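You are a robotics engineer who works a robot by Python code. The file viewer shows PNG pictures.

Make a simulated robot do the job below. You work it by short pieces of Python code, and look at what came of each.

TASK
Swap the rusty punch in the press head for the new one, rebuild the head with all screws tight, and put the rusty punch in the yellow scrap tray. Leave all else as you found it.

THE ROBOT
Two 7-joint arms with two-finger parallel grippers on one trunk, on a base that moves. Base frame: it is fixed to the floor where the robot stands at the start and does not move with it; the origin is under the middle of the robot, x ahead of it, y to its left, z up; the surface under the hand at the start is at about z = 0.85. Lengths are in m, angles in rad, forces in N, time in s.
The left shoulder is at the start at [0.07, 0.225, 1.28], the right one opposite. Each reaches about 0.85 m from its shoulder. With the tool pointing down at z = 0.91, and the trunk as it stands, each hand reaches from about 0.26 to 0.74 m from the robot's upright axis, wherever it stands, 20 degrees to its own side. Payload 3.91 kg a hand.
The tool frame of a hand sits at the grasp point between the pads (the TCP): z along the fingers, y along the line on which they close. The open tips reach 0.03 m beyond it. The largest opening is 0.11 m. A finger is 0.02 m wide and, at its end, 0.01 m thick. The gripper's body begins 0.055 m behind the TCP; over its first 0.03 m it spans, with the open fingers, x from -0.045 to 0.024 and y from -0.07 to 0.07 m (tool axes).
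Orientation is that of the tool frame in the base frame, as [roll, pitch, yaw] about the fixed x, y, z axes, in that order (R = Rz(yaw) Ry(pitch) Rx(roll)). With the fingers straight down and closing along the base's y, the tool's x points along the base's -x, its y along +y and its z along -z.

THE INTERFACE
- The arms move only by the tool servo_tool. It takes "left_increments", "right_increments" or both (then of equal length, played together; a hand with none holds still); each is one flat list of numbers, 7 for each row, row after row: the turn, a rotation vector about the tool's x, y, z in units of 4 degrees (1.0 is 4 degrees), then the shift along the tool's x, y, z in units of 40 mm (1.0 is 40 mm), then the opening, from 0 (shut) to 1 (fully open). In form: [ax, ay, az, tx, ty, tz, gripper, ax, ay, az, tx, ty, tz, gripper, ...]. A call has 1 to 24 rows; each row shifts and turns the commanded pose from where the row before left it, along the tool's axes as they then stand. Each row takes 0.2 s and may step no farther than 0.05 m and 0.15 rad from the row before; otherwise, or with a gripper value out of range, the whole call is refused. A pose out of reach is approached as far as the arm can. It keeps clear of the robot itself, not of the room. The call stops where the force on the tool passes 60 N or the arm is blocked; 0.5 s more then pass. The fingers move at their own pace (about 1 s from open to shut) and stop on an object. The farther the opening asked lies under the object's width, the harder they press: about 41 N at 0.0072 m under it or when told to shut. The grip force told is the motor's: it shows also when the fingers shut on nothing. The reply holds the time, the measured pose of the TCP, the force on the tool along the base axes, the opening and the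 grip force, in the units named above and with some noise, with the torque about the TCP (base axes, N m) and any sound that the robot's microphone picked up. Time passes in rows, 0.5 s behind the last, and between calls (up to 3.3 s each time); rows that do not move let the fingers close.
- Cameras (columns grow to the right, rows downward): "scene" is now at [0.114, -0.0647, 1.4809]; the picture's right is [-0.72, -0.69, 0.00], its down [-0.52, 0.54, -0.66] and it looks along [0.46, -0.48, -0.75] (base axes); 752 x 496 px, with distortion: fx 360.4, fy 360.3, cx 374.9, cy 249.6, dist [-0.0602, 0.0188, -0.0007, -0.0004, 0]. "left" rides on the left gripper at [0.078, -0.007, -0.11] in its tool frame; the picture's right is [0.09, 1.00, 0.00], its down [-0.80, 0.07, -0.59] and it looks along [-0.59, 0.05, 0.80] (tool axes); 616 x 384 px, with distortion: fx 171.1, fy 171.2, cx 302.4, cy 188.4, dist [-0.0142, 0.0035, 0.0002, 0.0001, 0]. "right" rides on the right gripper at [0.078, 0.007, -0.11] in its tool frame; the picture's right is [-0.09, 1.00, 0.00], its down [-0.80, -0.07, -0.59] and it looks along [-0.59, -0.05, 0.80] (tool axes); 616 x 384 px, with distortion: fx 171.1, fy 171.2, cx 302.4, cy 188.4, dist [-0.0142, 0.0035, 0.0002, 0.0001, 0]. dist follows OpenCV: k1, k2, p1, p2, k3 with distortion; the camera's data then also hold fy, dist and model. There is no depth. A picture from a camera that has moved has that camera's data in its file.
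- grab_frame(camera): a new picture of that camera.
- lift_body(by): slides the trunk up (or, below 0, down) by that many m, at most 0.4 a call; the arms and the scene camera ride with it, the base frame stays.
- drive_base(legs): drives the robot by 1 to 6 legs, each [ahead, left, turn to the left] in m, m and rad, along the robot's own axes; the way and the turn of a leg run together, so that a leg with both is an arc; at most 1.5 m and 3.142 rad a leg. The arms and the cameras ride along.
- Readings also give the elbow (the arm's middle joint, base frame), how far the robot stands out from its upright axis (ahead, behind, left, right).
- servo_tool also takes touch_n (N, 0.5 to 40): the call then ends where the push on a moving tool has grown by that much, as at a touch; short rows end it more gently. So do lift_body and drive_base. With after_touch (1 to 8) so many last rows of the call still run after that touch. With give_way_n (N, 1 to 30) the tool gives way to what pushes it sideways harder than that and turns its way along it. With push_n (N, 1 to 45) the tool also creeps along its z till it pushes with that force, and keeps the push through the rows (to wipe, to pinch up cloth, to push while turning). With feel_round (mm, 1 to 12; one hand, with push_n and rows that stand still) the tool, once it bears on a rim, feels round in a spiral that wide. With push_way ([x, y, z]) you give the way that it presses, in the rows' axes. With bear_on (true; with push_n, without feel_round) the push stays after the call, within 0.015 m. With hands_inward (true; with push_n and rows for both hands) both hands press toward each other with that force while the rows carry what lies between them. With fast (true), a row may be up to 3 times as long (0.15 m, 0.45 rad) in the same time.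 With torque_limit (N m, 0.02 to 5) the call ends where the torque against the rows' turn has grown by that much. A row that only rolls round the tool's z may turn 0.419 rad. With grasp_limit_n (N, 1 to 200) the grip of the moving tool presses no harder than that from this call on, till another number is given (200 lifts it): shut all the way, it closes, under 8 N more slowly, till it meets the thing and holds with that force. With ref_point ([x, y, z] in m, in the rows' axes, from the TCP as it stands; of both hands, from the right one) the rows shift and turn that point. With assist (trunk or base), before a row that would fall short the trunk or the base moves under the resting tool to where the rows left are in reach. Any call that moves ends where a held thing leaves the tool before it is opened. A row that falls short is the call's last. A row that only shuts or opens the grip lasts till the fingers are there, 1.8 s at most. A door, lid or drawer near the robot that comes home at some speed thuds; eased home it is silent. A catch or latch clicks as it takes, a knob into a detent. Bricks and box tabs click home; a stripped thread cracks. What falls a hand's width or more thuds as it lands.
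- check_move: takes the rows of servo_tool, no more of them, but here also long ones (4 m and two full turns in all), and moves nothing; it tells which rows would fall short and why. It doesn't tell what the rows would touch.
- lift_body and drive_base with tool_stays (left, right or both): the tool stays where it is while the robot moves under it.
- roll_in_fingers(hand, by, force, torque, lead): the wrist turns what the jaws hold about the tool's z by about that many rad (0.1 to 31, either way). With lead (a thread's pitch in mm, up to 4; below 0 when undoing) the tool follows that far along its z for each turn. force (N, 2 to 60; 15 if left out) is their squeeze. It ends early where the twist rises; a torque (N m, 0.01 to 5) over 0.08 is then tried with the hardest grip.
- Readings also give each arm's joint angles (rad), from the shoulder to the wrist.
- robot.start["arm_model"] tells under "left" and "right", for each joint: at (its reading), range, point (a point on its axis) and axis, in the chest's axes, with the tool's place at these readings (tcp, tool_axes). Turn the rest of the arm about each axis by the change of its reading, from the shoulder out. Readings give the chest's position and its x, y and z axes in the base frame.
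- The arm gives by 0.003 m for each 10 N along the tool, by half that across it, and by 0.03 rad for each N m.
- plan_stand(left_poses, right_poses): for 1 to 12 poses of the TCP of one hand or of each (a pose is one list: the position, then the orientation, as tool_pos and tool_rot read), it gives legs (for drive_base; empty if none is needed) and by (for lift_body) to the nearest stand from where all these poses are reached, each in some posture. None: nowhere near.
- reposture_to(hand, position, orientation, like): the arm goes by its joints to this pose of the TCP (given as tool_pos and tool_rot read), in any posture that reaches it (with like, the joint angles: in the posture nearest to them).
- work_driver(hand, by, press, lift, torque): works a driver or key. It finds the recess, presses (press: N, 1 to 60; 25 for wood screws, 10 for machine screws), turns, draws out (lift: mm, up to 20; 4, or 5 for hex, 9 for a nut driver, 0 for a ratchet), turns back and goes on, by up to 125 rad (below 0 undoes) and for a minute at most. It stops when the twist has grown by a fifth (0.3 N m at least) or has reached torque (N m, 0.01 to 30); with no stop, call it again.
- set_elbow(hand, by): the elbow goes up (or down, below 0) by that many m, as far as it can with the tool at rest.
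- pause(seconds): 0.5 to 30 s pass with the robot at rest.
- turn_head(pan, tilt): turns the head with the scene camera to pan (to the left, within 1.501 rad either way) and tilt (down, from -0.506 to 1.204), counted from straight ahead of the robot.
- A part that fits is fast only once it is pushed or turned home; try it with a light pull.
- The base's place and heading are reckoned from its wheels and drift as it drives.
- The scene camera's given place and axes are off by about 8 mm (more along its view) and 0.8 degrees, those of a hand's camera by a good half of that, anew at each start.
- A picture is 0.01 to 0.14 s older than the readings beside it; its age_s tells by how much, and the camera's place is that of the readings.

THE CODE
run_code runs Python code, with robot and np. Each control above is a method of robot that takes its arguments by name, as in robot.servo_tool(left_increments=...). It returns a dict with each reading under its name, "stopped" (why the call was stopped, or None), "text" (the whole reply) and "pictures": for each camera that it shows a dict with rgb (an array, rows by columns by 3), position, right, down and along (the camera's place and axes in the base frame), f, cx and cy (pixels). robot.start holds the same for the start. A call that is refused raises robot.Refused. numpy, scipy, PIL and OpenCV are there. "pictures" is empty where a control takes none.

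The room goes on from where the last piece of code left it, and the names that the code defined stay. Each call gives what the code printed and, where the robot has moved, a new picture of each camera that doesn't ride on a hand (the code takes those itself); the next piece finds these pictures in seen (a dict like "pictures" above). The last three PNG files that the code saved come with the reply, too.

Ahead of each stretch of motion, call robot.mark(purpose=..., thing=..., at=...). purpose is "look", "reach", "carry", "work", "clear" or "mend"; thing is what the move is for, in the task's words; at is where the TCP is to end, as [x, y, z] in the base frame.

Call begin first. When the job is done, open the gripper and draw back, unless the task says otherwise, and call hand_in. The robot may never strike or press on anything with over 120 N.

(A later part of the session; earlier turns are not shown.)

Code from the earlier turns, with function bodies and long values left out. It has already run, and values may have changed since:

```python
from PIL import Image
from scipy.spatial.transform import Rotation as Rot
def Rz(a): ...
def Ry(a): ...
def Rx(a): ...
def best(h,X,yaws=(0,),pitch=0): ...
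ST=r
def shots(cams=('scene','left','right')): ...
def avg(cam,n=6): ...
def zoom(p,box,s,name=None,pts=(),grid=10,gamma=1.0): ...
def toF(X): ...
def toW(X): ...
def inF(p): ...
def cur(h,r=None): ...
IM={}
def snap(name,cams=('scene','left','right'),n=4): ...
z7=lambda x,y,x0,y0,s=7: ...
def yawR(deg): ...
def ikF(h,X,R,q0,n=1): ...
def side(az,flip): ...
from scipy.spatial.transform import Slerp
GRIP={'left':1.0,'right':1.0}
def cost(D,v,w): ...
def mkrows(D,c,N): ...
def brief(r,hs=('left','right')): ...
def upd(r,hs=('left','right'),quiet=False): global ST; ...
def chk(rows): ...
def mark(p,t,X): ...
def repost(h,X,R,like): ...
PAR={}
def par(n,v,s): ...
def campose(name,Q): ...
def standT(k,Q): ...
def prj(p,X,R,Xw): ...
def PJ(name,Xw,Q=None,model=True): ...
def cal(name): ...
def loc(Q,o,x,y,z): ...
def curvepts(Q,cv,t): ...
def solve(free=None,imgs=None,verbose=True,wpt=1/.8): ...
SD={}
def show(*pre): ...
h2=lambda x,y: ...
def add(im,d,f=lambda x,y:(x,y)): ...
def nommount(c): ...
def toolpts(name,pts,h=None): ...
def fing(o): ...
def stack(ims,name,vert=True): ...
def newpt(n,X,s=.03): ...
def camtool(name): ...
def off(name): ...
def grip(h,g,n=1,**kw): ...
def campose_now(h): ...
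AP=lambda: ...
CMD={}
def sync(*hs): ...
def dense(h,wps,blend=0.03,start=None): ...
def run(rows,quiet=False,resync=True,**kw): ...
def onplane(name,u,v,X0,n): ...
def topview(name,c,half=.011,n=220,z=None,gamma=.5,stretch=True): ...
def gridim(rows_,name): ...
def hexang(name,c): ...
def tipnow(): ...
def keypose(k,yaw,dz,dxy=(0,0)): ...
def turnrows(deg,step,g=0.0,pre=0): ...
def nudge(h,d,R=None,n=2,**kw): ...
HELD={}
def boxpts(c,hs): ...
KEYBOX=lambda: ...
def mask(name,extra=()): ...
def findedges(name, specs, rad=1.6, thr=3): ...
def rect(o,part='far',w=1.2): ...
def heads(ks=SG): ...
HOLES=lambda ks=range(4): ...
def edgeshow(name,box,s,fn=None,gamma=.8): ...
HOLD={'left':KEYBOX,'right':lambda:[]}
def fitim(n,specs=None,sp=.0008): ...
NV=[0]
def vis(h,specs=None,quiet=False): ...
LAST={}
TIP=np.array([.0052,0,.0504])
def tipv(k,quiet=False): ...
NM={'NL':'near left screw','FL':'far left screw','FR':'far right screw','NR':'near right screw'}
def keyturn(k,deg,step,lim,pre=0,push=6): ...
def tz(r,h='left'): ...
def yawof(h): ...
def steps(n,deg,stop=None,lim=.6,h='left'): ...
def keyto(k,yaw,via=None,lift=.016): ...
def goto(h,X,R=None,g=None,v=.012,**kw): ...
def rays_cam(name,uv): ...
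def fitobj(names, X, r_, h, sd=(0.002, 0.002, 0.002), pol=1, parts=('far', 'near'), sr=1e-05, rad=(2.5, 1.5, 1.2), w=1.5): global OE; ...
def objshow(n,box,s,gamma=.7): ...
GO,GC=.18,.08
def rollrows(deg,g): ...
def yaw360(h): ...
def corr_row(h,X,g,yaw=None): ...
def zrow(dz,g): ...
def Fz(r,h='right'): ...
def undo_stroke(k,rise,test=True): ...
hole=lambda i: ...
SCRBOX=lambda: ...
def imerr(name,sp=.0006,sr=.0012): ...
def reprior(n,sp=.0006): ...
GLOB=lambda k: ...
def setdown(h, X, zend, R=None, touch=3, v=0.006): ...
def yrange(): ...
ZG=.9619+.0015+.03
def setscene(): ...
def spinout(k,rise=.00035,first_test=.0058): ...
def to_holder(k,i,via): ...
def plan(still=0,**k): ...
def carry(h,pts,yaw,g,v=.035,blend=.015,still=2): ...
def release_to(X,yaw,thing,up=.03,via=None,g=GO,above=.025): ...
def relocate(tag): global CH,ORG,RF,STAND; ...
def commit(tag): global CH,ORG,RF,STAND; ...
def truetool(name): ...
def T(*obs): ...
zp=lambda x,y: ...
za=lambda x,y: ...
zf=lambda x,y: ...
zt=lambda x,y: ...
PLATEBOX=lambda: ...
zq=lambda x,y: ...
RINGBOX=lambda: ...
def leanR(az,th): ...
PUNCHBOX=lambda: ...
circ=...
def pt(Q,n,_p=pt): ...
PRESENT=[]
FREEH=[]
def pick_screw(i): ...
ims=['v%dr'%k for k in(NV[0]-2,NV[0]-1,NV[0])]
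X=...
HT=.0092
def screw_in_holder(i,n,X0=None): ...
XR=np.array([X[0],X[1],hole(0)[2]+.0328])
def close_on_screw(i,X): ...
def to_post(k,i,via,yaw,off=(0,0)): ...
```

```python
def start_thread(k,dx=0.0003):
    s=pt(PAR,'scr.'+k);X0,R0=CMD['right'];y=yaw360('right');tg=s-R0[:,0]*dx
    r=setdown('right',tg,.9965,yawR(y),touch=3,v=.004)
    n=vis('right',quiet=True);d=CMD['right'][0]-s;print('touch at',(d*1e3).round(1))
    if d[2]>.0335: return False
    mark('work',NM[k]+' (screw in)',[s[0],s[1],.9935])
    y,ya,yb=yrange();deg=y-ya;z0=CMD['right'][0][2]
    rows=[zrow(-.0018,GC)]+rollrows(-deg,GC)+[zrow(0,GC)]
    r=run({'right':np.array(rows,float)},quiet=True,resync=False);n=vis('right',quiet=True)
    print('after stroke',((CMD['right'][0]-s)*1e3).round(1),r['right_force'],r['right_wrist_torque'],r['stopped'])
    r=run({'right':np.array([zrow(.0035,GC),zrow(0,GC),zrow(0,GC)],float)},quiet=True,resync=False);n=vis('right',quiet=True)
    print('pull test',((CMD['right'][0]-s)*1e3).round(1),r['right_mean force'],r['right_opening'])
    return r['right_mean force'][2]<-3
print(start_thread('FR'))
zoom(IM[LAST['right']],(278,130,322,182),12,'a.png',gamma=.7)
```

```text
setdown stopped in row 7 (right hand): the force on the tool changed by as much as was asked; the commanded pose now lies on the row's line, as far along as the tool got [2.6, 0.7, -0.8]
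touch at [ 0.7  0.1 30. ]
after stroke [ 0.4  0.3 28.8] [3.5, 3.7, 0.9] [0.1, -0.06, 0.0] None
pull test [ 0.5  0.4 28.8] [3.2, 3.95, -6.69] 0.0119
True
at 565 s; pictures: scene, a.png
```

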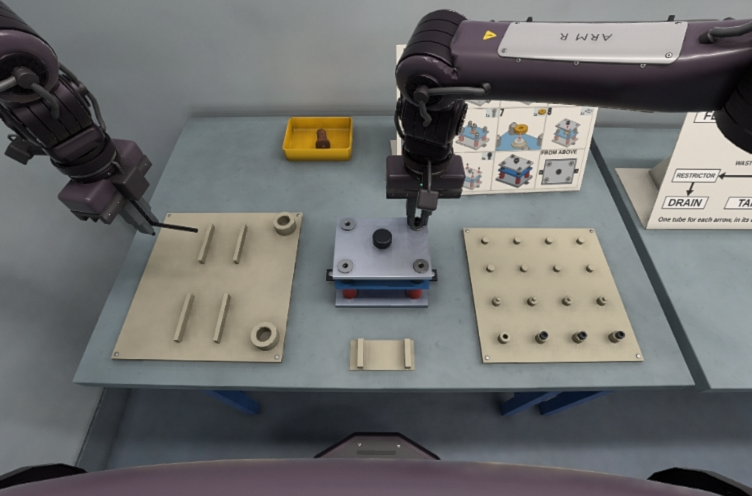

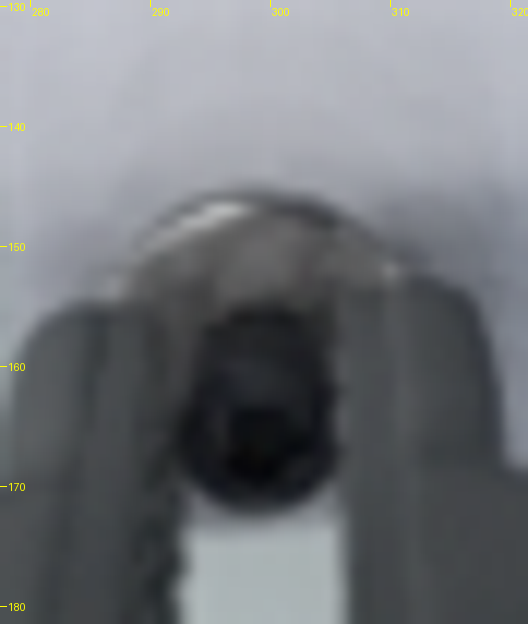

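```python
def spinin(k,rise):
    s=pt(PAR,'scr.'+k);HOLD['right']=lambda:[];first=True
    for i in range(8):
        y,ya,yb=yrange();dzs=.00125*(yb-ya)/360
        Z=max(ZG+min(dzs,max(rise,0)),s[2]+rise+.0215)
        down=[zrow(-.0035+Z-CMD['right'][0][2]+.001,GO)] if first else []
        rows=[[0,0,0,0,0,0,GO]]+down+rollrows(yb-y,GO);first=False
        r=run({'right':np.array(rows,float)},quiet=True,resync=False)
        if r['stopped']: print(r['stopped']);return None
        n=vis('right',quiet=True)
        top=fitobj(n,s+[0,0,rise],PAR['hr'],.0078,sd=(1e-5,1e-5,.003));fit=(top-s)[2]+.00015
        if i==0: rise=.5*(rise+fit)
        else: rise=.75*rise+.25*fit
        X=np.array([s[0],s[1],max(ZG+min(dzs,max(rise,0)),s[2]+rise+.0215)]);d=X-CMD['right'][0]
        y,ya,yb=yrange();deg=y-ya;last=rise<dzs+.0005
        if last: deg=min(deg,(rise+.0004)/.00125*360)
        dz=min(.00125*deg/360,max(rise,0))
        pre=([corr_row('right',CMD['right'][0]+.8*d,GO)] if np.abs(d).max()>.0006 else [])+[[0,0,0,0,0,0,GC],zrow(-dz,GC)]
        if last:
            run({'right':np.array(pre,float)},quiet=True,resync=False)
            nn=int(np.ceil(deg/15));r=run({'right':np.array([[0,0,deg/nn/4,0,0,0,GC]]*nn,float)},quiet=True,resync=False,torque_limit=.085)
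        else: r=run({'right':np.array(pre+rollrows(-deg,GC),float)},quiet=True,resync=False)
        sync('right');turned=(y-yaw360('right'))%360
        print('t %.0f'%r['time_s'],'err',(-d*1e3).round(1),'rise %.2f fit %.2f'%(rise*1e3,fit*1e3),'turned %.0f of %.0f'%(turned,deg),'open',r['right_opening'],'F',r['right_force'],'Tz',r['right_wrist_torque'][2],(r['stopped'] or '')[:70])
        rise-=.00125*turned/360
        if r['stopped'] or rise<.0002: return rise
rise=spinin('FR',.005);print(rise)
n=vis('right');zoom(IM[n],(278,130,322,182),12,'a.png',gamma=.7)
```

```text
t 574 err [ 0.1 -0.2  0.5] rise 4.97 fit 4.93 turned 316 of 315 open 0.0119 F [2.7, 3.1, 2.2] Tz 0.0 
t 582 err [-0.8 -0.5  0.8] rise 3.86 fit 3.85 turned 316 of 316 open 0.012 F [1.1, 3.1, 1.9] Tz -0.02 
t 591 err [ 1.2 -1.  -0.7] rise 2.82 fit 2.99 turned 315 of 315 open 0.0122 F [-1.2, 0.2, 1.9] Tz -0.02 
t 599 err [-0.8  0.5 -1.4] rise 1.80 fit 2.03 turned 315 of 315 open 0.0119 F [1.3, 2.0, -0.1] Tz 0.01 
t 608 err [ 0.3  0.1 -1. ] rise 0.79 fit 1.04 turned 209 of 316 open 0.0118 F [2.3, 0.3, -0.4] Tz 0.06 stopped in row 16 (right hand): the torque grew by the amount asked; t
6.566600672361139e-05
  vis v101r [ 0.5181 -0.0642  0.9943] [111.27   0.03  -0.06] corr [ 0.2 -0.8  1.3] sd [0.5  0.31 0.57]
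at 608 s; pictures: scene, a.png
```

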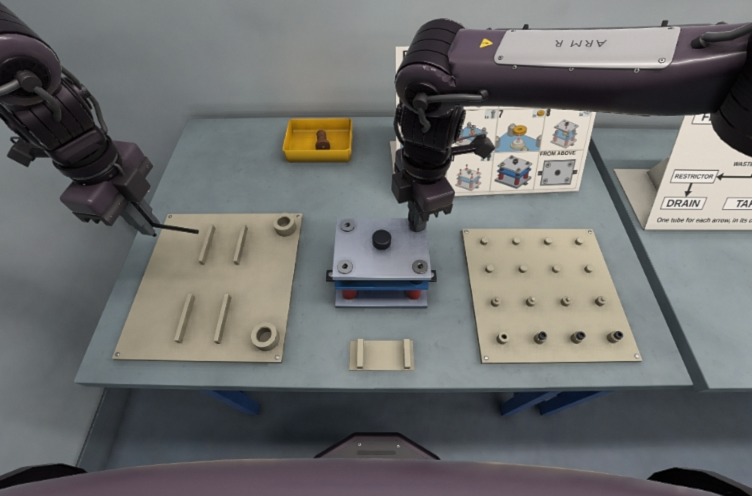

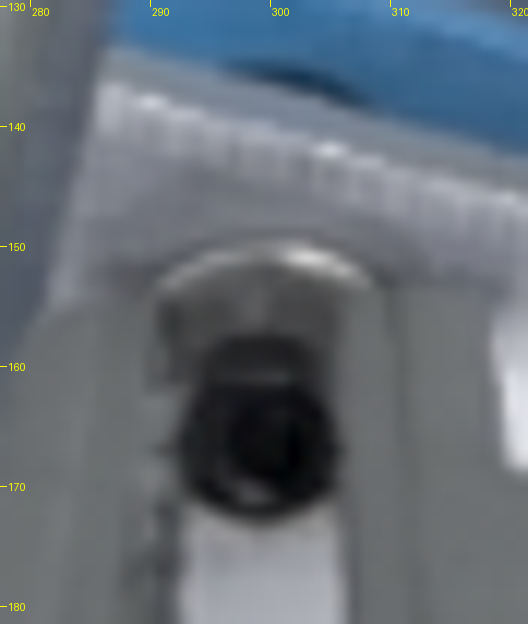

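```python
def fetch(kprev,i,via):
    PRESENT.append(kprev);setscene()
    XR=hole(i)+[0,0,.05]
    release_to(XR,180,(NM[kprev],'screw'),up=.035,via=via,g=.2,above=.03)
    n=vis('right',quiet=True);X=screw_in_holder(i,n);print('head-hole',((X-hole(i))*1e3).round(1),'tcp',((CMD['right'][0]-hole(i))*1e3).round(1))
    XR=np.array([X[0],X[1],hole(i)[2]+.0328]);mark('reach','screw',XR)
    run(plan(right=[(XR,yawR(180),.19)],v=.007,still=1),resync=False,quiet=True)
    return close_on_screw(i,X)
if fetch('FR',1,[[.42,-.18,1.02]]):
    to_post('FL',1,[[.42,-.17,1.03],[.49,-.01,1.05]],325).save('b.png')
```

```text
head-hole [0.  2.  9.2] tcp [-1.1  0.9 47.8]
left over [ 0.3  0.9 -0.7]
grip 0.0119 16.1 [-0.5, -1.4, 1.1]
  vis v105r [0.518  0.0581 1.0106] [-35.05   0.17   0.25] corr [0.1 0.1 0.8] sd [0.18 0.2  0.16]
tcp-post [ 1.3  1.7 41.3] [325.   7. 334.]
at 622 s; pictures: scene, a.png, b.png
```

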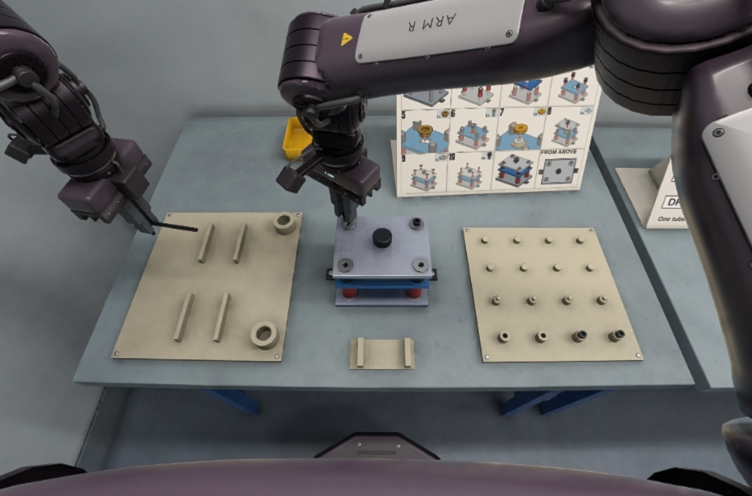

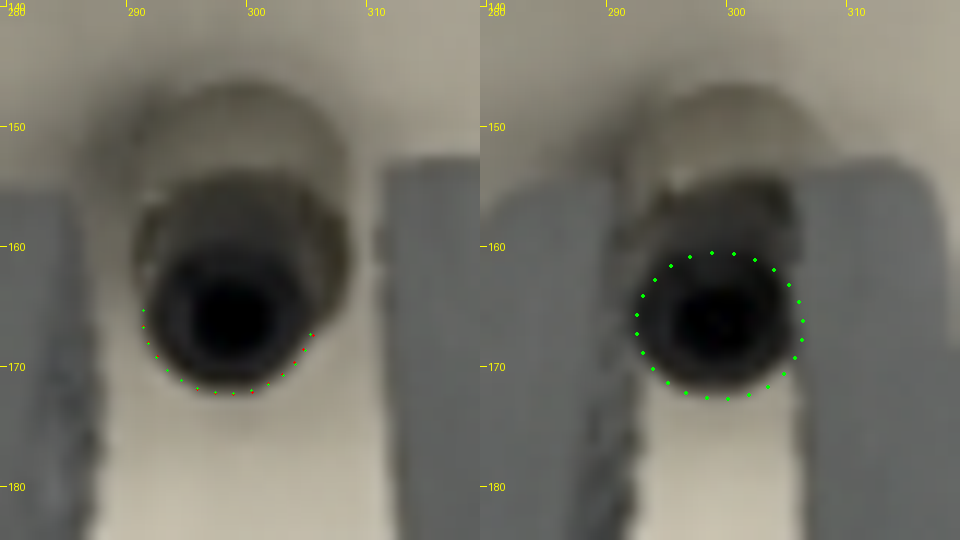

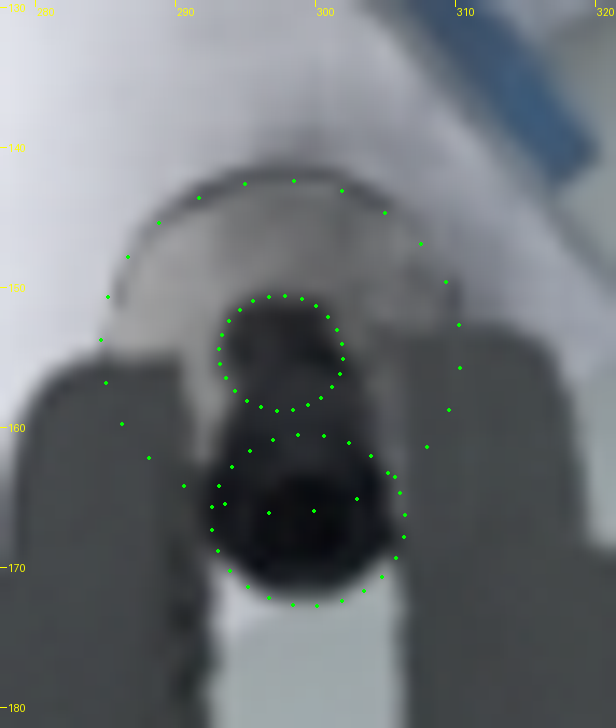

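```python
if start_thread('FL'):
    s=pt(PAR,'scr.FL');rise=spinin('FL',CMD['right'][0][2]-s[2]-.0238);print(rise)
n=vis('right');zoom(IM[n],(278,130,322,182),12,'a.png',gamma=.7)
```

```text
setdown stopped in row 7 (right hand): the force on the tool changed by as much as was asked; the commanded pose now lies on the row's line, as far along as the tool got [1.8, 2.1, -0.9]
touch at [ 0.   0.5 30. ]
after stroke [-0.3  0.4 29. ] [2.6, 3.5, 1.2] [0.11, -0.06, 0.0] None
pull test [-0.3  0.4 29. ] [3.21, 3.72, -6.5] 0.0119
t 637 err [-0.8 -1.1  0.6] rise 4.98 fit 4.79 turned 311 of 311 open 0.0121 F [3.5, 1.1, -0.2] Tz 0.02 
t 645 err [-0.4  0.  -0.5] rise 3.88 fit 3.82 turned 312 of 312 open 0.0122 F [1.5, 3.5, -0.3] Tz 0.0 
t 653 err [-0.3  0.2 -0.6] rise 2.86 fit 3.05 turned 312 of 312 open 0.012 F [0.8, 2.7, 0.0] Tz 0.03 
t 661 err [-0.4  0.8 -0.7] rise 1.82 fit 1.95 turned 312 of 312 open 0.0121 F [2.4, 2.2, -0.2] Tz 0.01 
t 671 err [-0.1 -0.3 -1.2] rise 0.83 fit 1.09 turned 225 of 311 open 0.012 F [-1.5, -0.5, -0.4] Tz -0.04 stopped in row 16 (right hand): the torque grew by the amount asked; t
4.5518820653883425e-05
  vis v114r [0.5169 0.0557 0.9925] [101.04  -0.06   0.42] corr [-0.1 -0.2 -0.2] sd [0.16 0.14 0.16]
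at 671 s; pictures: scene, a.png
```

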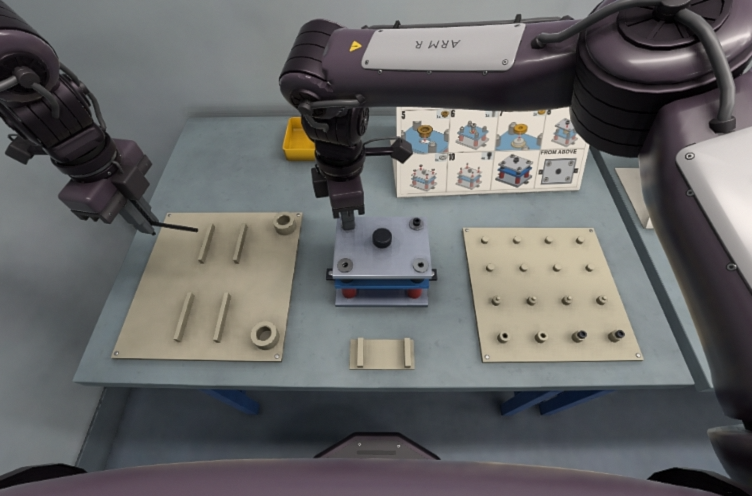

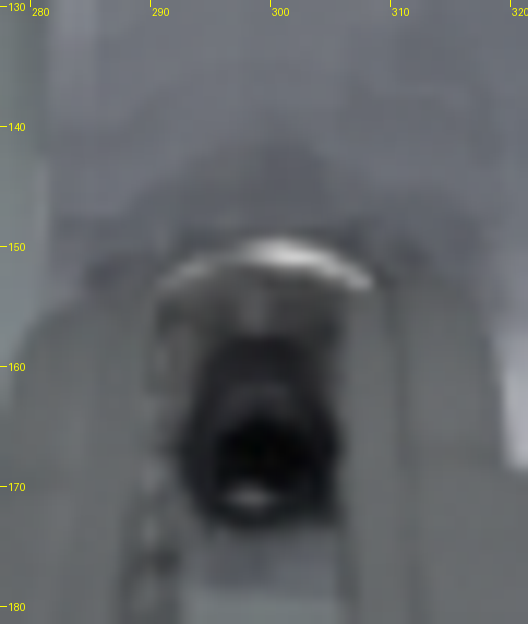

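```python
if fetch('FL',2,[[.49,-.01,1.04],[.42,-.18,1.03]]):
    to_post('NL',2,[[.39,-.19,1.03],[.42,-.02,1.045]],338).save('b.png')
```

```text
head-hole [-0.   0.7  9.2] tcp [ 1.9 -1.7 48.9]
left over [ 0.3 -0.2  0.3]
grip 0.0119 15.2 [0.3, 0.0, -0.1]
  vis v118r [0.4338 0.0577 1.0101] [-22.21  -0.15   0.27] corr [-0.3  0.   0.4] sd [0.36 0.26 0.22]
tcp-post [ 1.1  1.6 40.8] [338.  21. 347.]
at 686 s; pictures: scene, a.png, b.png
```

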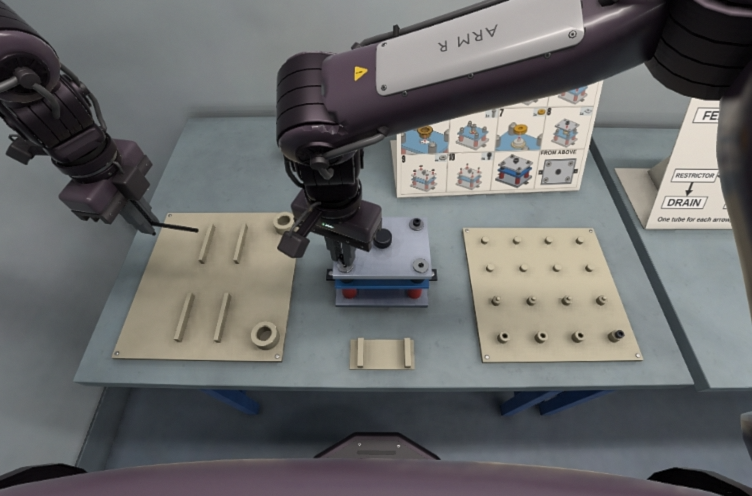

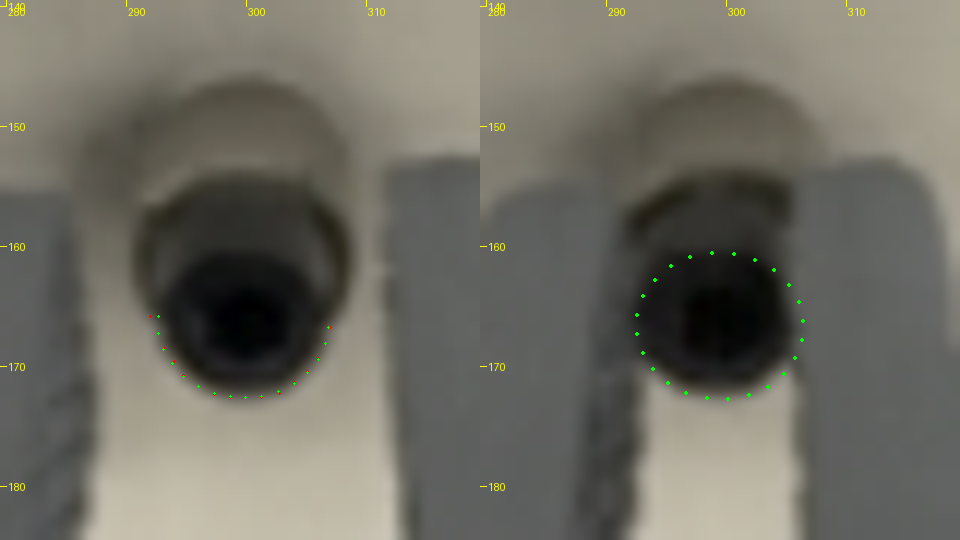

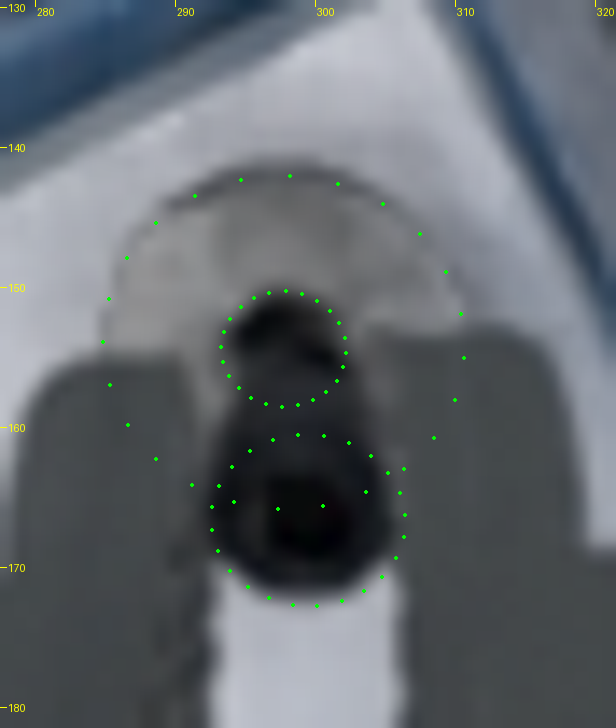

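```python
def start_thread(k,dx=0.0002,damp=.3):
    s=pt(PAR,'scr.'+k);X0,R0=CMD['right'];y=yaw360('right');tg=s-R0[:,0]*dx;tg=tg+damp*(X0-tg)
    r=setdown('right',tg,.9965,yawR(y),touch=3,v=.004)
    n=vis('right',quiet=True);d=CMD['right'][0]-s;print('touch at',(d*1e3).round(1))
    if d[2]>.0325: return False
    mark('work',NM[k]+' (screw in)',[s[0],s[1],.9935])
    y,ya,yb=yrange();deg=y-ya;print('first stroke',round(deg))
    rows=[zrow(-.0018,GC)]+rollrows(-deg,GC)+[zrow(.0035,GC),zrow(0,GC),zrow(0,GC)]
    r=run({'right':np.array(rows,float)},quiet=True,resync=False);n=vis('right',quiet=True)
    print('pull test',((CMD['right'][0]-s)*1e3).round(1),r['right_mean force'],r['right_opening'],r['stopped'])
    return r['right_mean force'][2]<-3
ok=start_thread('NL')
if ok:
    s=pt(PAR,'scr.NL');rise=spinin('NL',CMD['right'][0][2]-s[2]-.0238);print(rise)
    if rise is not None and rise<.0003 and fetch('NL',3,[[.41,-.02,1.035],[.38,-.2,1.02]]):
        to_post('NR',3,[[.39,-.2,1.02]],332,off=(.0002,-.0033)).save('b.png')
```

```text
setdown stopped in row 6 (right hand): the force on the tool changed by as much as was asked; the commanded pose now lies on the row's line, as far along as the tool got [-1.3, 0.5, -0.3]
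touch at [ 0.6  0.2 30.2]
first stroke 317
pull test [ 0.7  0.4 28.8] [1.1, 3.15, -7.93] 0.0119 None
t 700 err [-0.2  0.4  1.2] rise 4.79 fit 4.55 turned 309 of 308 open 0.0119 F [0.3, 2.3, 0.1] Tz -0.01 
t 709 err [ 0.6 -0.4  0.2] rise 3.80 fit 4.04 turned 311 of 311 open 0.0123 F [-1.9, 0.6, 2.0] Tz -0.01 
t 717 err [-0.1 -0.1 -1.4] rise 2.83 fit 3.16 turned 311 of 311 open 0.0122 F [0.1, 2.1, 1.3] Tz 0.03 
t 725 err [-0.7  0.3 -1.1] rise 1.83 fit 2.08 turned 309 of 309 open 0.0124 F [-0.6, 3.0, -0.2] Tz 0.01 
t 735 err [ 0.3 -0.4 -0.4] rise 0.92 fit 1.39 turned 268 of 311 open 0.0119 F [-0.9, 0.0, 0.8] Tz 0.02 stopped in row 19 (right hand): the torque grew by the amount asked; t
-1.5569196850736557e-05
head-hole [0.2 0.1 9.2] tcp [ 1.5 -1.7 47.7]
left over [ 0.6  0.2 -0.1]
grip 0.0109 12.0 [-0.8, -0.6, 1.9]
  vis v129r [ 0.4335 -0.0648  1.0092] [-28.17  -0.22  -0.35] corr [-0.1 -0.2  0.8] sd [0.19 0.16 0.12]
tcp-post [ 0.3 -1.  39.9] [332.  11. 337.]
at 751 s; pictures: scene, a.png, b.png
```

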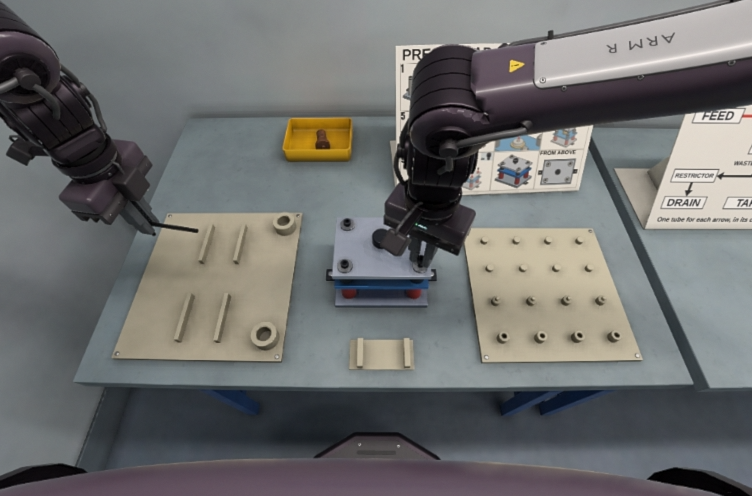

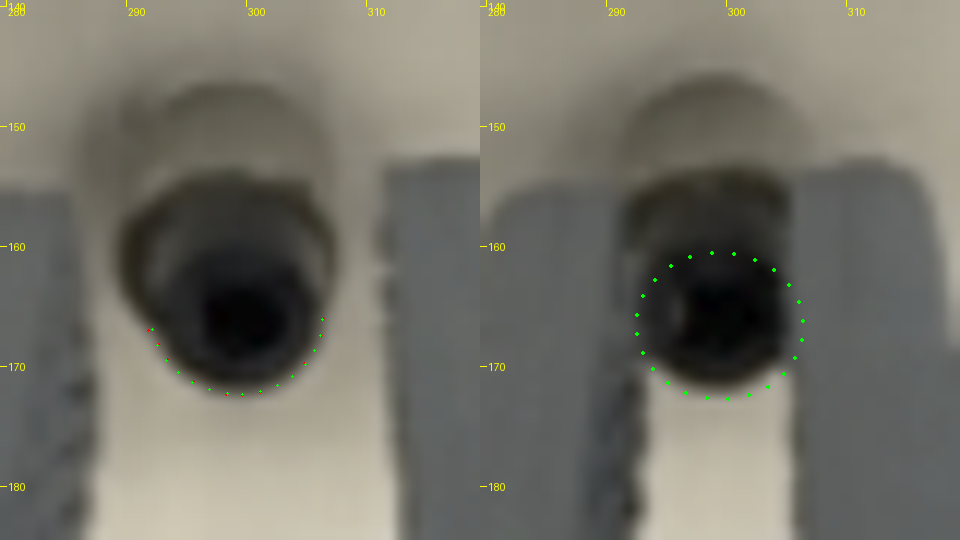

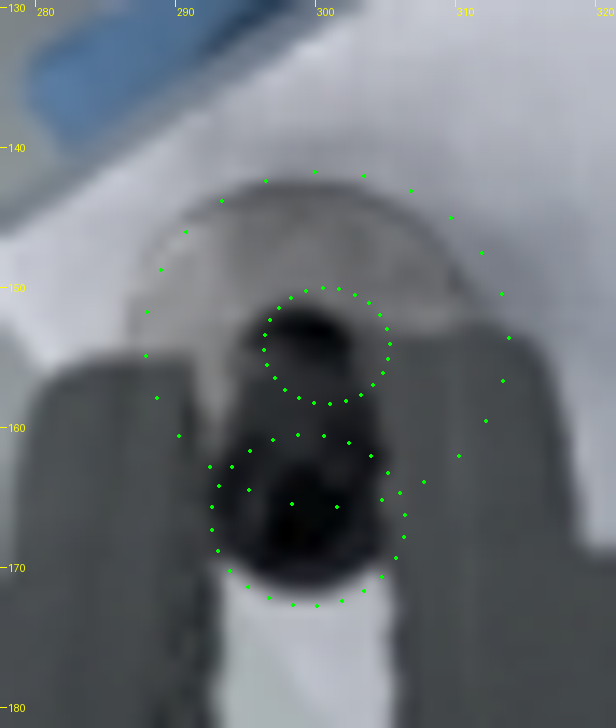

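```python
s=pt(PAR,'scr.NR');X0,R0=CMD['right'];y=yaw360('right');R1=yawR(y)
W0=s+[.0004,-.0024,0]
rows=plan(v=.003,blend=.001,right=[([W0[0],W0[1],1.0078],R1,GC),([W0[0],W0[1],1.0028],R1,GC)])
r=run(rows,touch_n=3,resync=False,quiet=True);n=vis('right',quiet=True);print(r['stopped'],((CMD['right'][0]-s)*1e3).round(1),r['right_force'])
a=zoom(IM[n],(278,130,322,182),12,gamma=.7,pts=PJ(n,circ(.013,pt(PAR,'wash.NR'))))
if not r['stopped']:
    run(plan(right=[([s[0],s[1],1.0025],R1,GC)],N=3,still=1),resync=False,quiet=True,touch_n=4);n=vis('right',quiet=True);print(((CMD['right'][0]-s)*1e3).round(1),ST['right_force'],ST['stopped'])
b=zoom(IM[n],(278,130,322,182),12,gamma=.7,pts=PJ(n,circ(.013,pt(PAR,'wash.NR'))))
stack([a,b],'a.png',False)
```

```text
None [ 0.4 -3.1 33.3] [-0.2, -0.3, -0.4]
[-0.5  0.3 33.2] [1.5, 0.0, -0.2] None
at 753 s; pictures: scene, a.png
```

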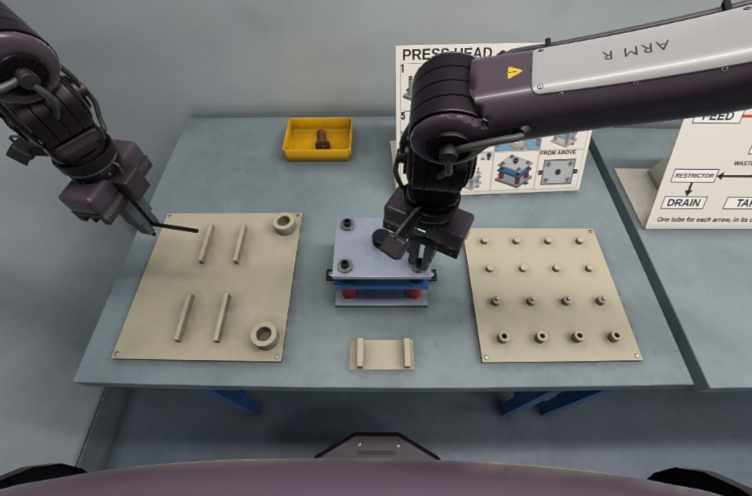

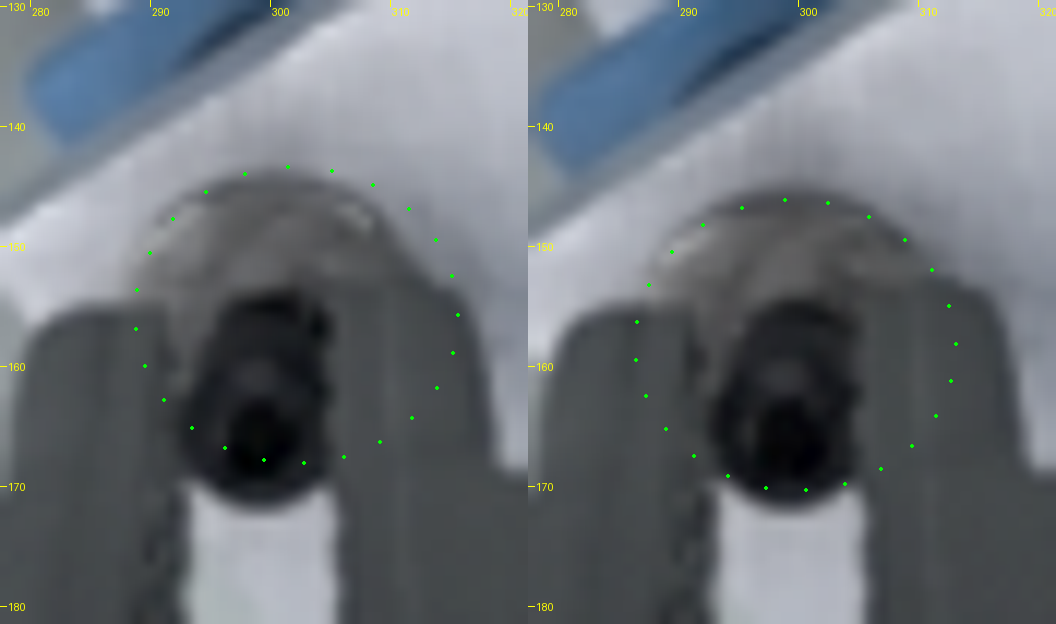

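```python
ok=start_thread('NR',damp=.6)
if ok:
    s=pt(PAR,'scr.NR');rise=spinin('NR',.005);print(rise)
n=vis('right');zoom(IM[n],(278,130,322,182),12,'a.png',gamma=.7)
```

```text
setdown stopped in row 3 (right hand): the force on the tool changed by as much as was asked; the commanded pose now lies on the row's line, as far along as the tool got [0.1, -0.3, -1.5]
touch at [-0.2  0.5 31.9]
first stroke 321
pull test [-0.6  0.4 30.8] [2.96, 1.31, -8.17] 0.0109 None
t 767 err [-0.7  0.1  1.5] rise 4.93 fit 4.87 turned 319 of 319 open 0.0122 F [0.5, 3.6, -0.1] Tz 0.03 
t 775 err [ 0.   0.6 -0.6] rise 3.87 fit 4.02 turned 318 of 317 open 0.0124 F [2.7, -0.4, 1.6] Tz 0.06 
t 783 err [-0.1  0.1 -1.5] rise 2.89 fit 3.23 turned 319 of 318 open 0.012 F [0.5, 4.3, 0.9] Tz -0.02 
t 791 err [-0.  -0.3 -0.9] rise 1.85 fit 2.07 turned 319 of 319 open 0.0121 F [-1.5, 1.6, 0.0] Tz 0.0 
t 802 err [-0.6  0.5 -1.4] rise 0.75 fit 0.78 turned 208 of 317 open 0.012 F [-0.5, -0.2, 1.4] Tz -0.02 stopped in row 15 (right hand): the torque grew by the amount asked; t
3.1385893065373916e-05
  vis v139r [ 0.434  -0.0651  0.9931] [127.15  -0.36   0.25] corr [-0.8 -0.2 -0. ] sd [0.19 0.2  0.14]
at 802 s; pictures: scene, a.png
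```

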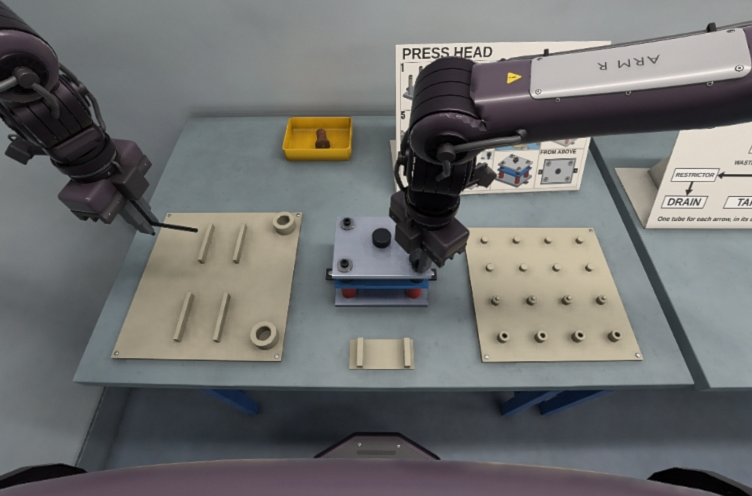

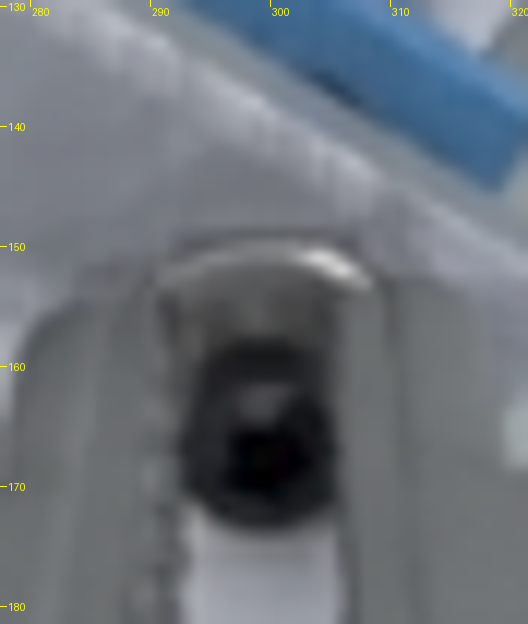

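```python
PRESENT.append('NR');setscene()
X0,R0=CMD['right'];mark('clear','near right screw',[.37,-.24,1.10]);grip('right',.22,quiet=True,resync=False)
RH=side(np.radians(60),False);XWAIT=np.array([.37,-.24,1.10]);Rm=Slerp([0,1],Rot.from_matrix([yawR(100),RH]))(.45).as_matrix()
sync('left');XL,RL=keypose('NL',-75,.005);XL0=CMD['left'][0]
rows=plan(right=[(X0+[0,0,.035],R0,.22),([.40,-.17,1.08],Rm,.22),(XWAIT,RH,.22)],left=[([.45,.2,1.06],yawR(-88),0),(XL+[0,0,.02],RL,0),(XL,RL,0)],v=.035,blend=.015,still=2)
r=chk(rows)
if 'short' not in r['text']:
    mark('carry','hex key to the near left screw',XL);run(rows,resync=False);sync('right')
    d,e=tipv('NL');snap('ac',('right',));fitim('acr')
    zoom(IM['acr'],(60,20,330,230),5,'a.png',gamma=.7)
    X,R=CMD['left'];zoom(IM[LAST['left']],(285,122,325,165),14,'b.png',gamma=.6,pts=PJ(LAST['left'],[X+R@TIP,pt(PAR,'scr.NL')]))
```

```text
rows 27 every row is in reach
t=810.1 stopped=None
 right [ 0.3711 -0.2386  1.1001] yaw/pit/rol [-29.99   0.17  90.22] F [ 0.2 -0.4 -0.2] T [ 0.02 -0.    0.01] open 0.0242 grip 0.0 q [ 1.64  2.   -2.26  2.25  0.06  0.79  2.56]
 left [0.4339 0.0517 1.0233] yaw/pit/rol [-74.97   0.34  -0.03] F [ 0.5 -0.3  0.4] T [0.02 0.03 0.04] open 0.0053 grip 40.8 q [ 1.97  0.33 -2.    1.85 -1.19  0.28  1.75]
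  left joints allow a turn about the tool's z of: [5.061, -1.222] | right joints allow a turn about the tool's z of: [0.524, -5.76]
  tip-NL [-0.05  0.1   5.13] [-74.99   0.28  -0.07]
at 810 s; pictures: scene, a.png, b.png
```

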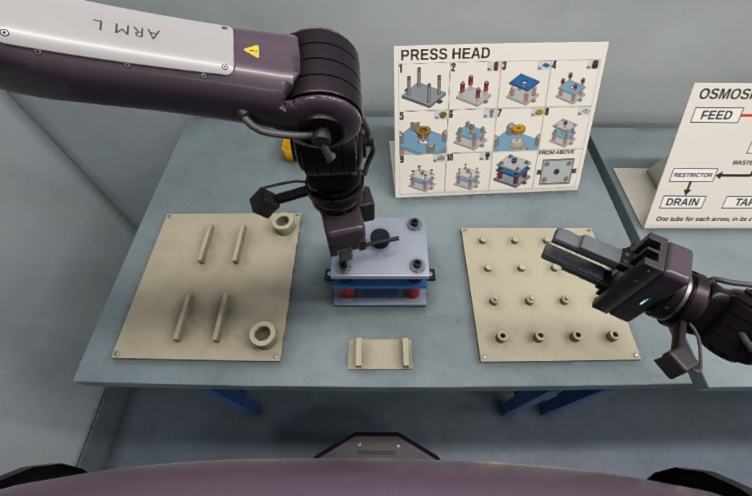

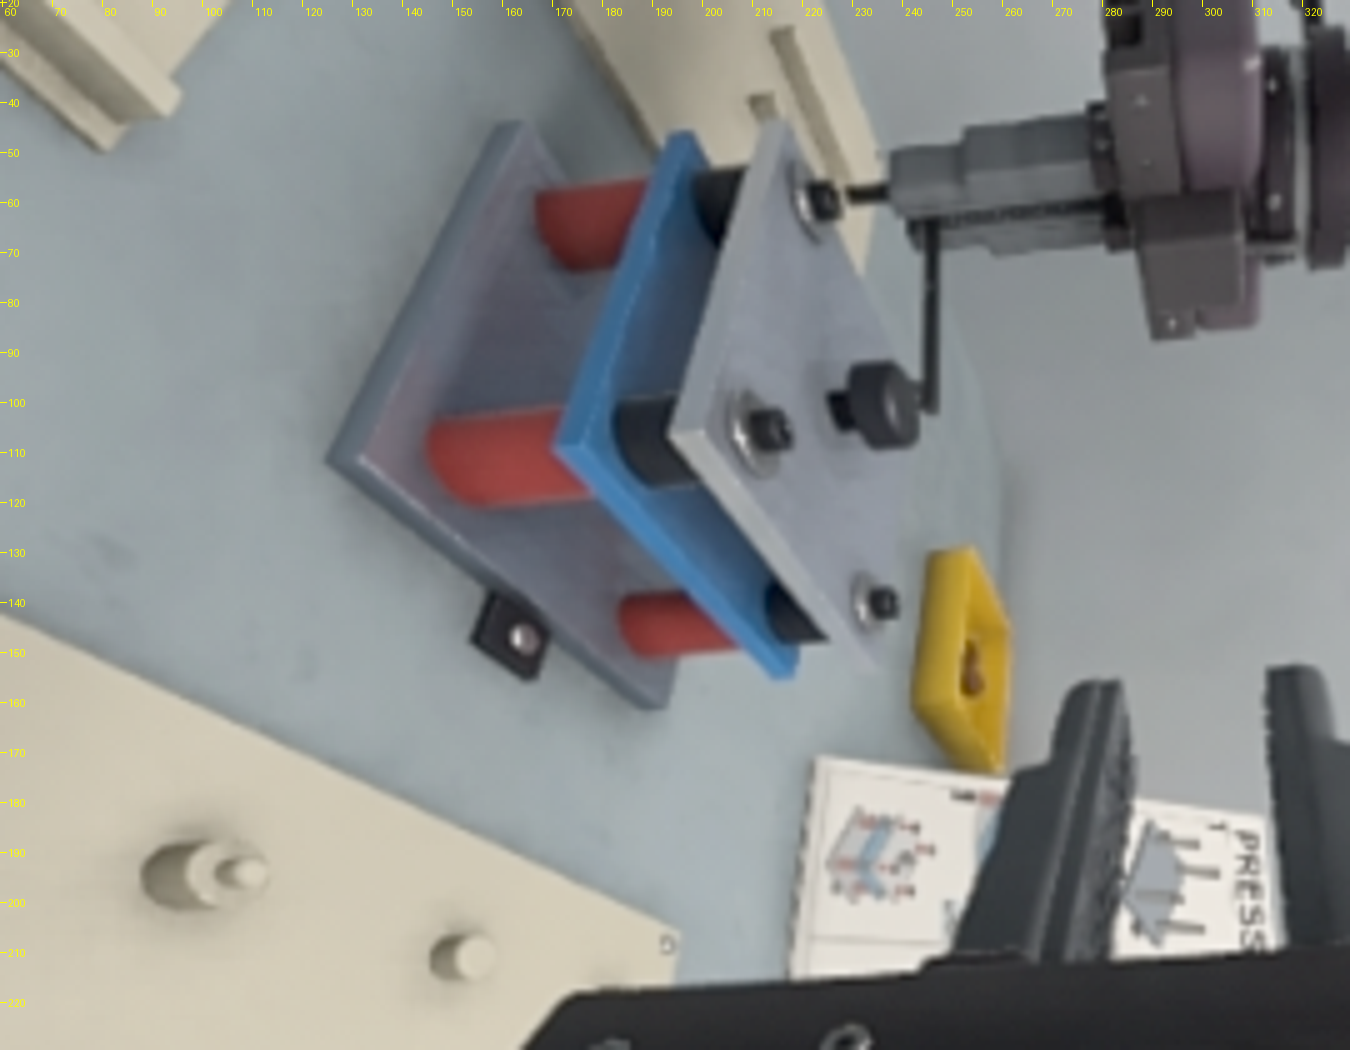

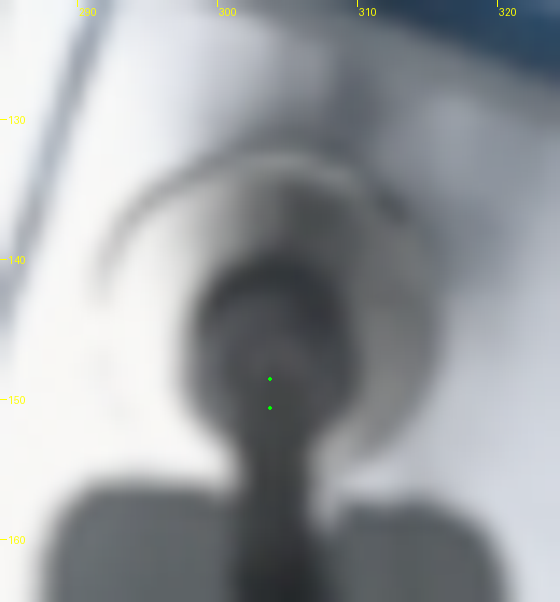

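```python
import inspect
d,e=tipv('NL')
snap('t0',('scene','left'))
Image.fromarray(IM['t0s']['rgb']).resize((1504,992),Image.BICUBIC).save('a.png')
Image.fromarray(IM['t0l']['rgb']).resize((1232,768),Image.BICUBIC).save('b.png')
print(CMD['left'][0],GRIP,TIP)
```

```text
tip-NL [-0.04  0.09  5.15] [-74.98   0.27  -0.07]
[0.4342 0.051  1.0248] {'left': 0.0, 'right': 0.22} [0.0052 0.     0.0504]
at 810 s; pictures: a.png, b.png
```

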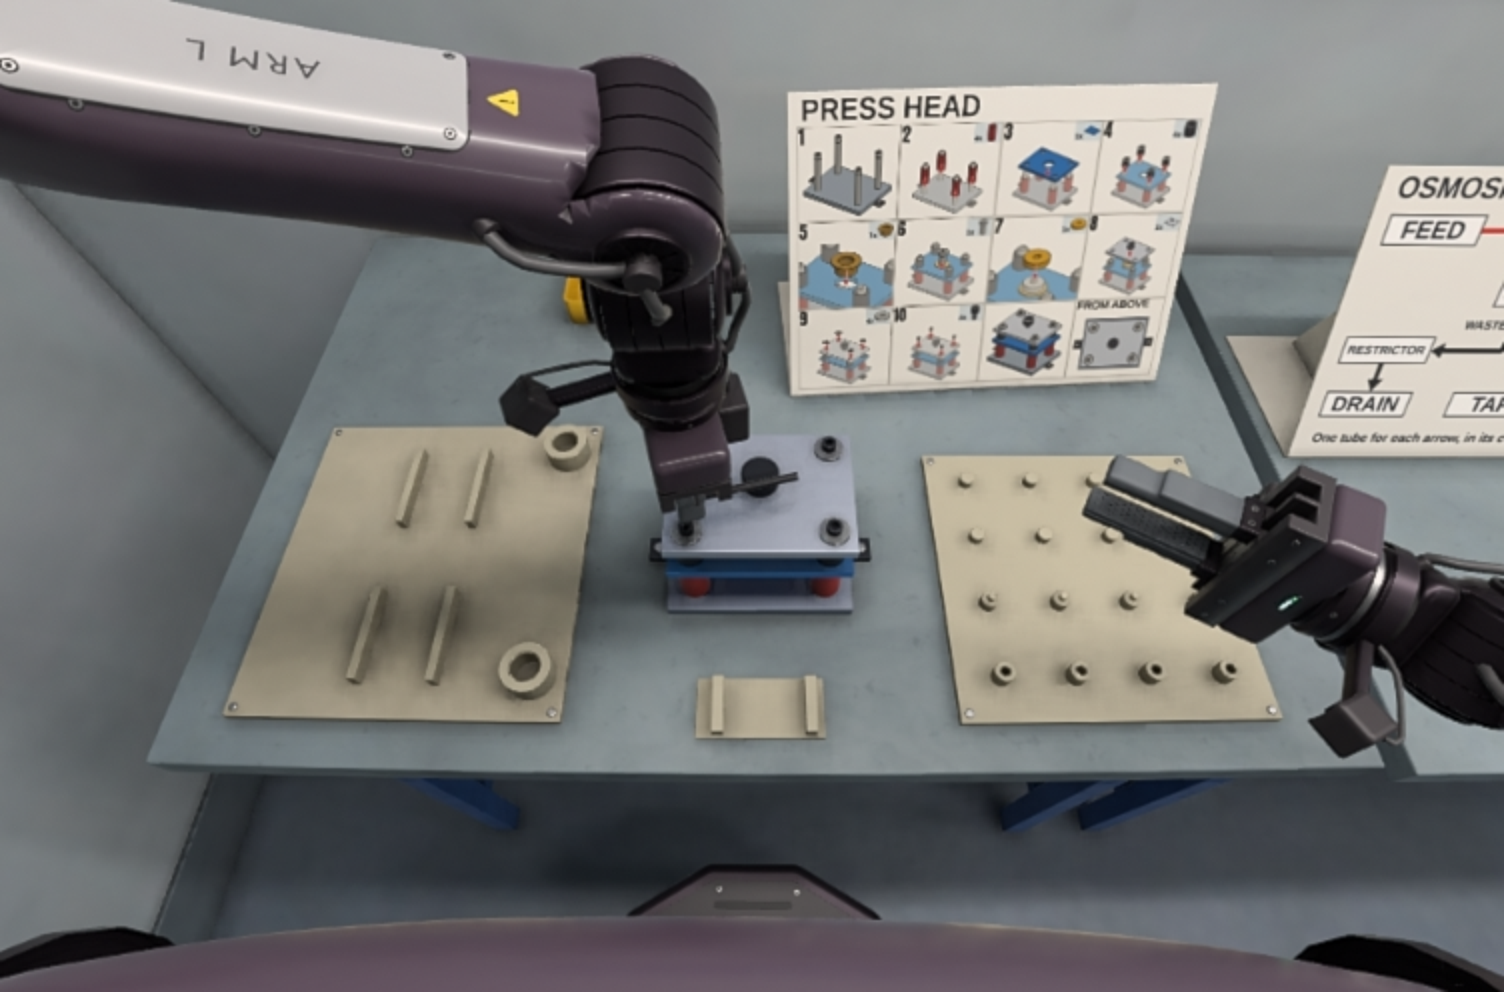

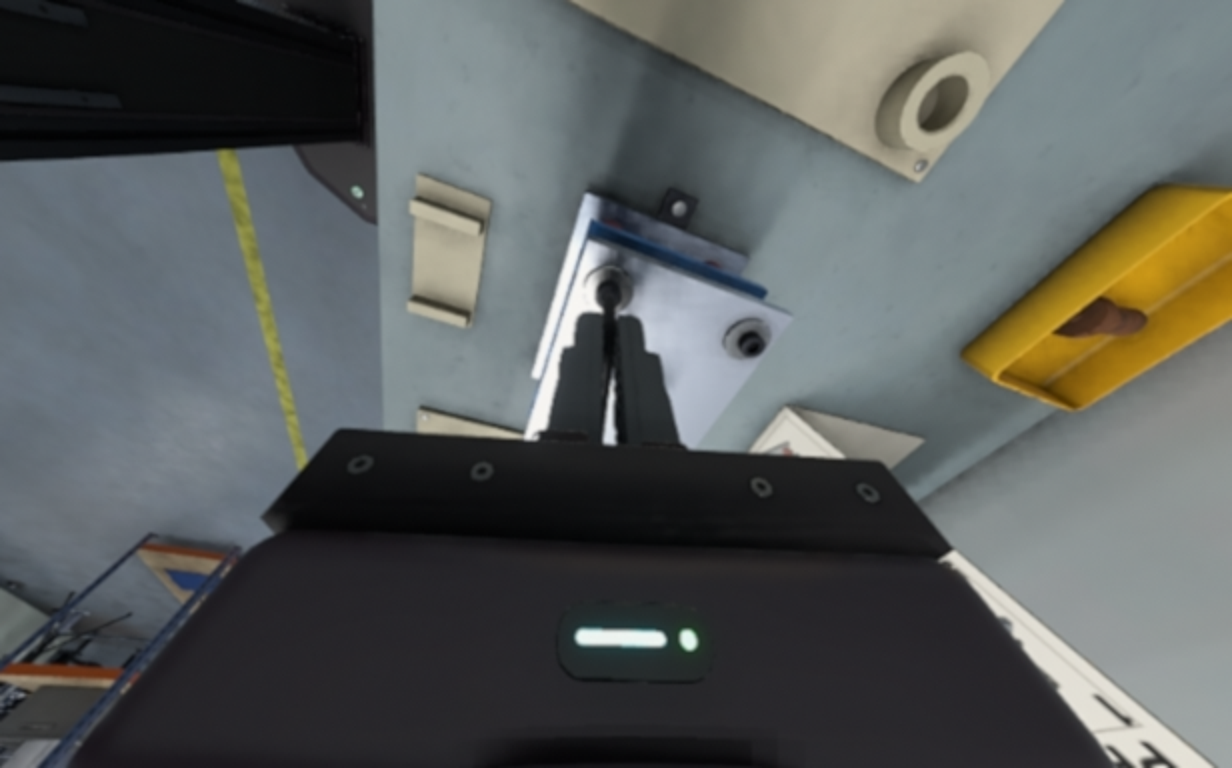

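```python
X1,R1=keypose('NL',-75,.0008)
mark('work','near-left screw, tighten with the hex key',X1-[0,0,.005])
run(plan(left=[(X1,R1,0)],N=3),quiet=True,resync=False)
d,e=tipv('NL')
r,d,e=keyturn('NL',-60,5,.2,pre=2)
print(tz(r))
```

```text
tip-NL [-0.37 -0.26  0.58] [-74.96  -0.31   0.25]
t=815.5 stopped=None
 left [0.4309 0.0532 1.016 ] yaw/pit/rol [-134.56    0.17   -0.26] F [-0.   2.8  5.7] T [0.15 0.05 0.16] open 0.0053 grip 40.9 q [ 2.03  0.3  -2.1   1.88 -1.08  0.3   0.76]
  left joints allow a turn about the tool's z of: [4.014, -2.269]
  tip-NL [-0.02 -0.11 -2.65] [-134.53    0.08   -0.21]
0.14980669080105324
at 816 s; pictures: scene
```

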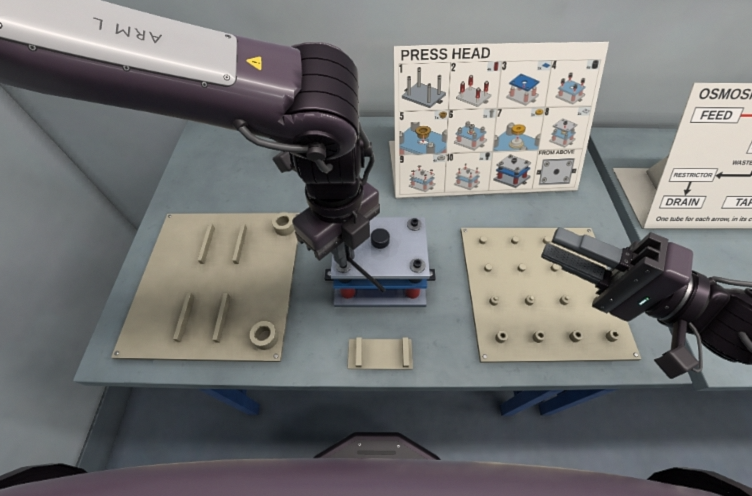

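```python
o=steps(2,-15,stop=lambda o:o[-1][1]>.26,lim=.25)
d,e=tipv('NL')
```

```text
-149.8 0.155 0.0053 [-0.5, 1.0, 7.3] None ['left_mean force: [-0.2, 1.31, 5.89]', 'right_mean force: [-0.11, -0.02, -0.04]']
-164.6 0.204 0.0053 [0.0, 1.1, 7.4] None ['left_mean force: [0.12, 1.33, 5.58]', 'right_mean force: [0.18, 0.28, -0.15]']
  tip-NL [-0.03 -0.11 -2.88] [-164.56    0.1     0.17]
at 818 s; pictures: scene
```

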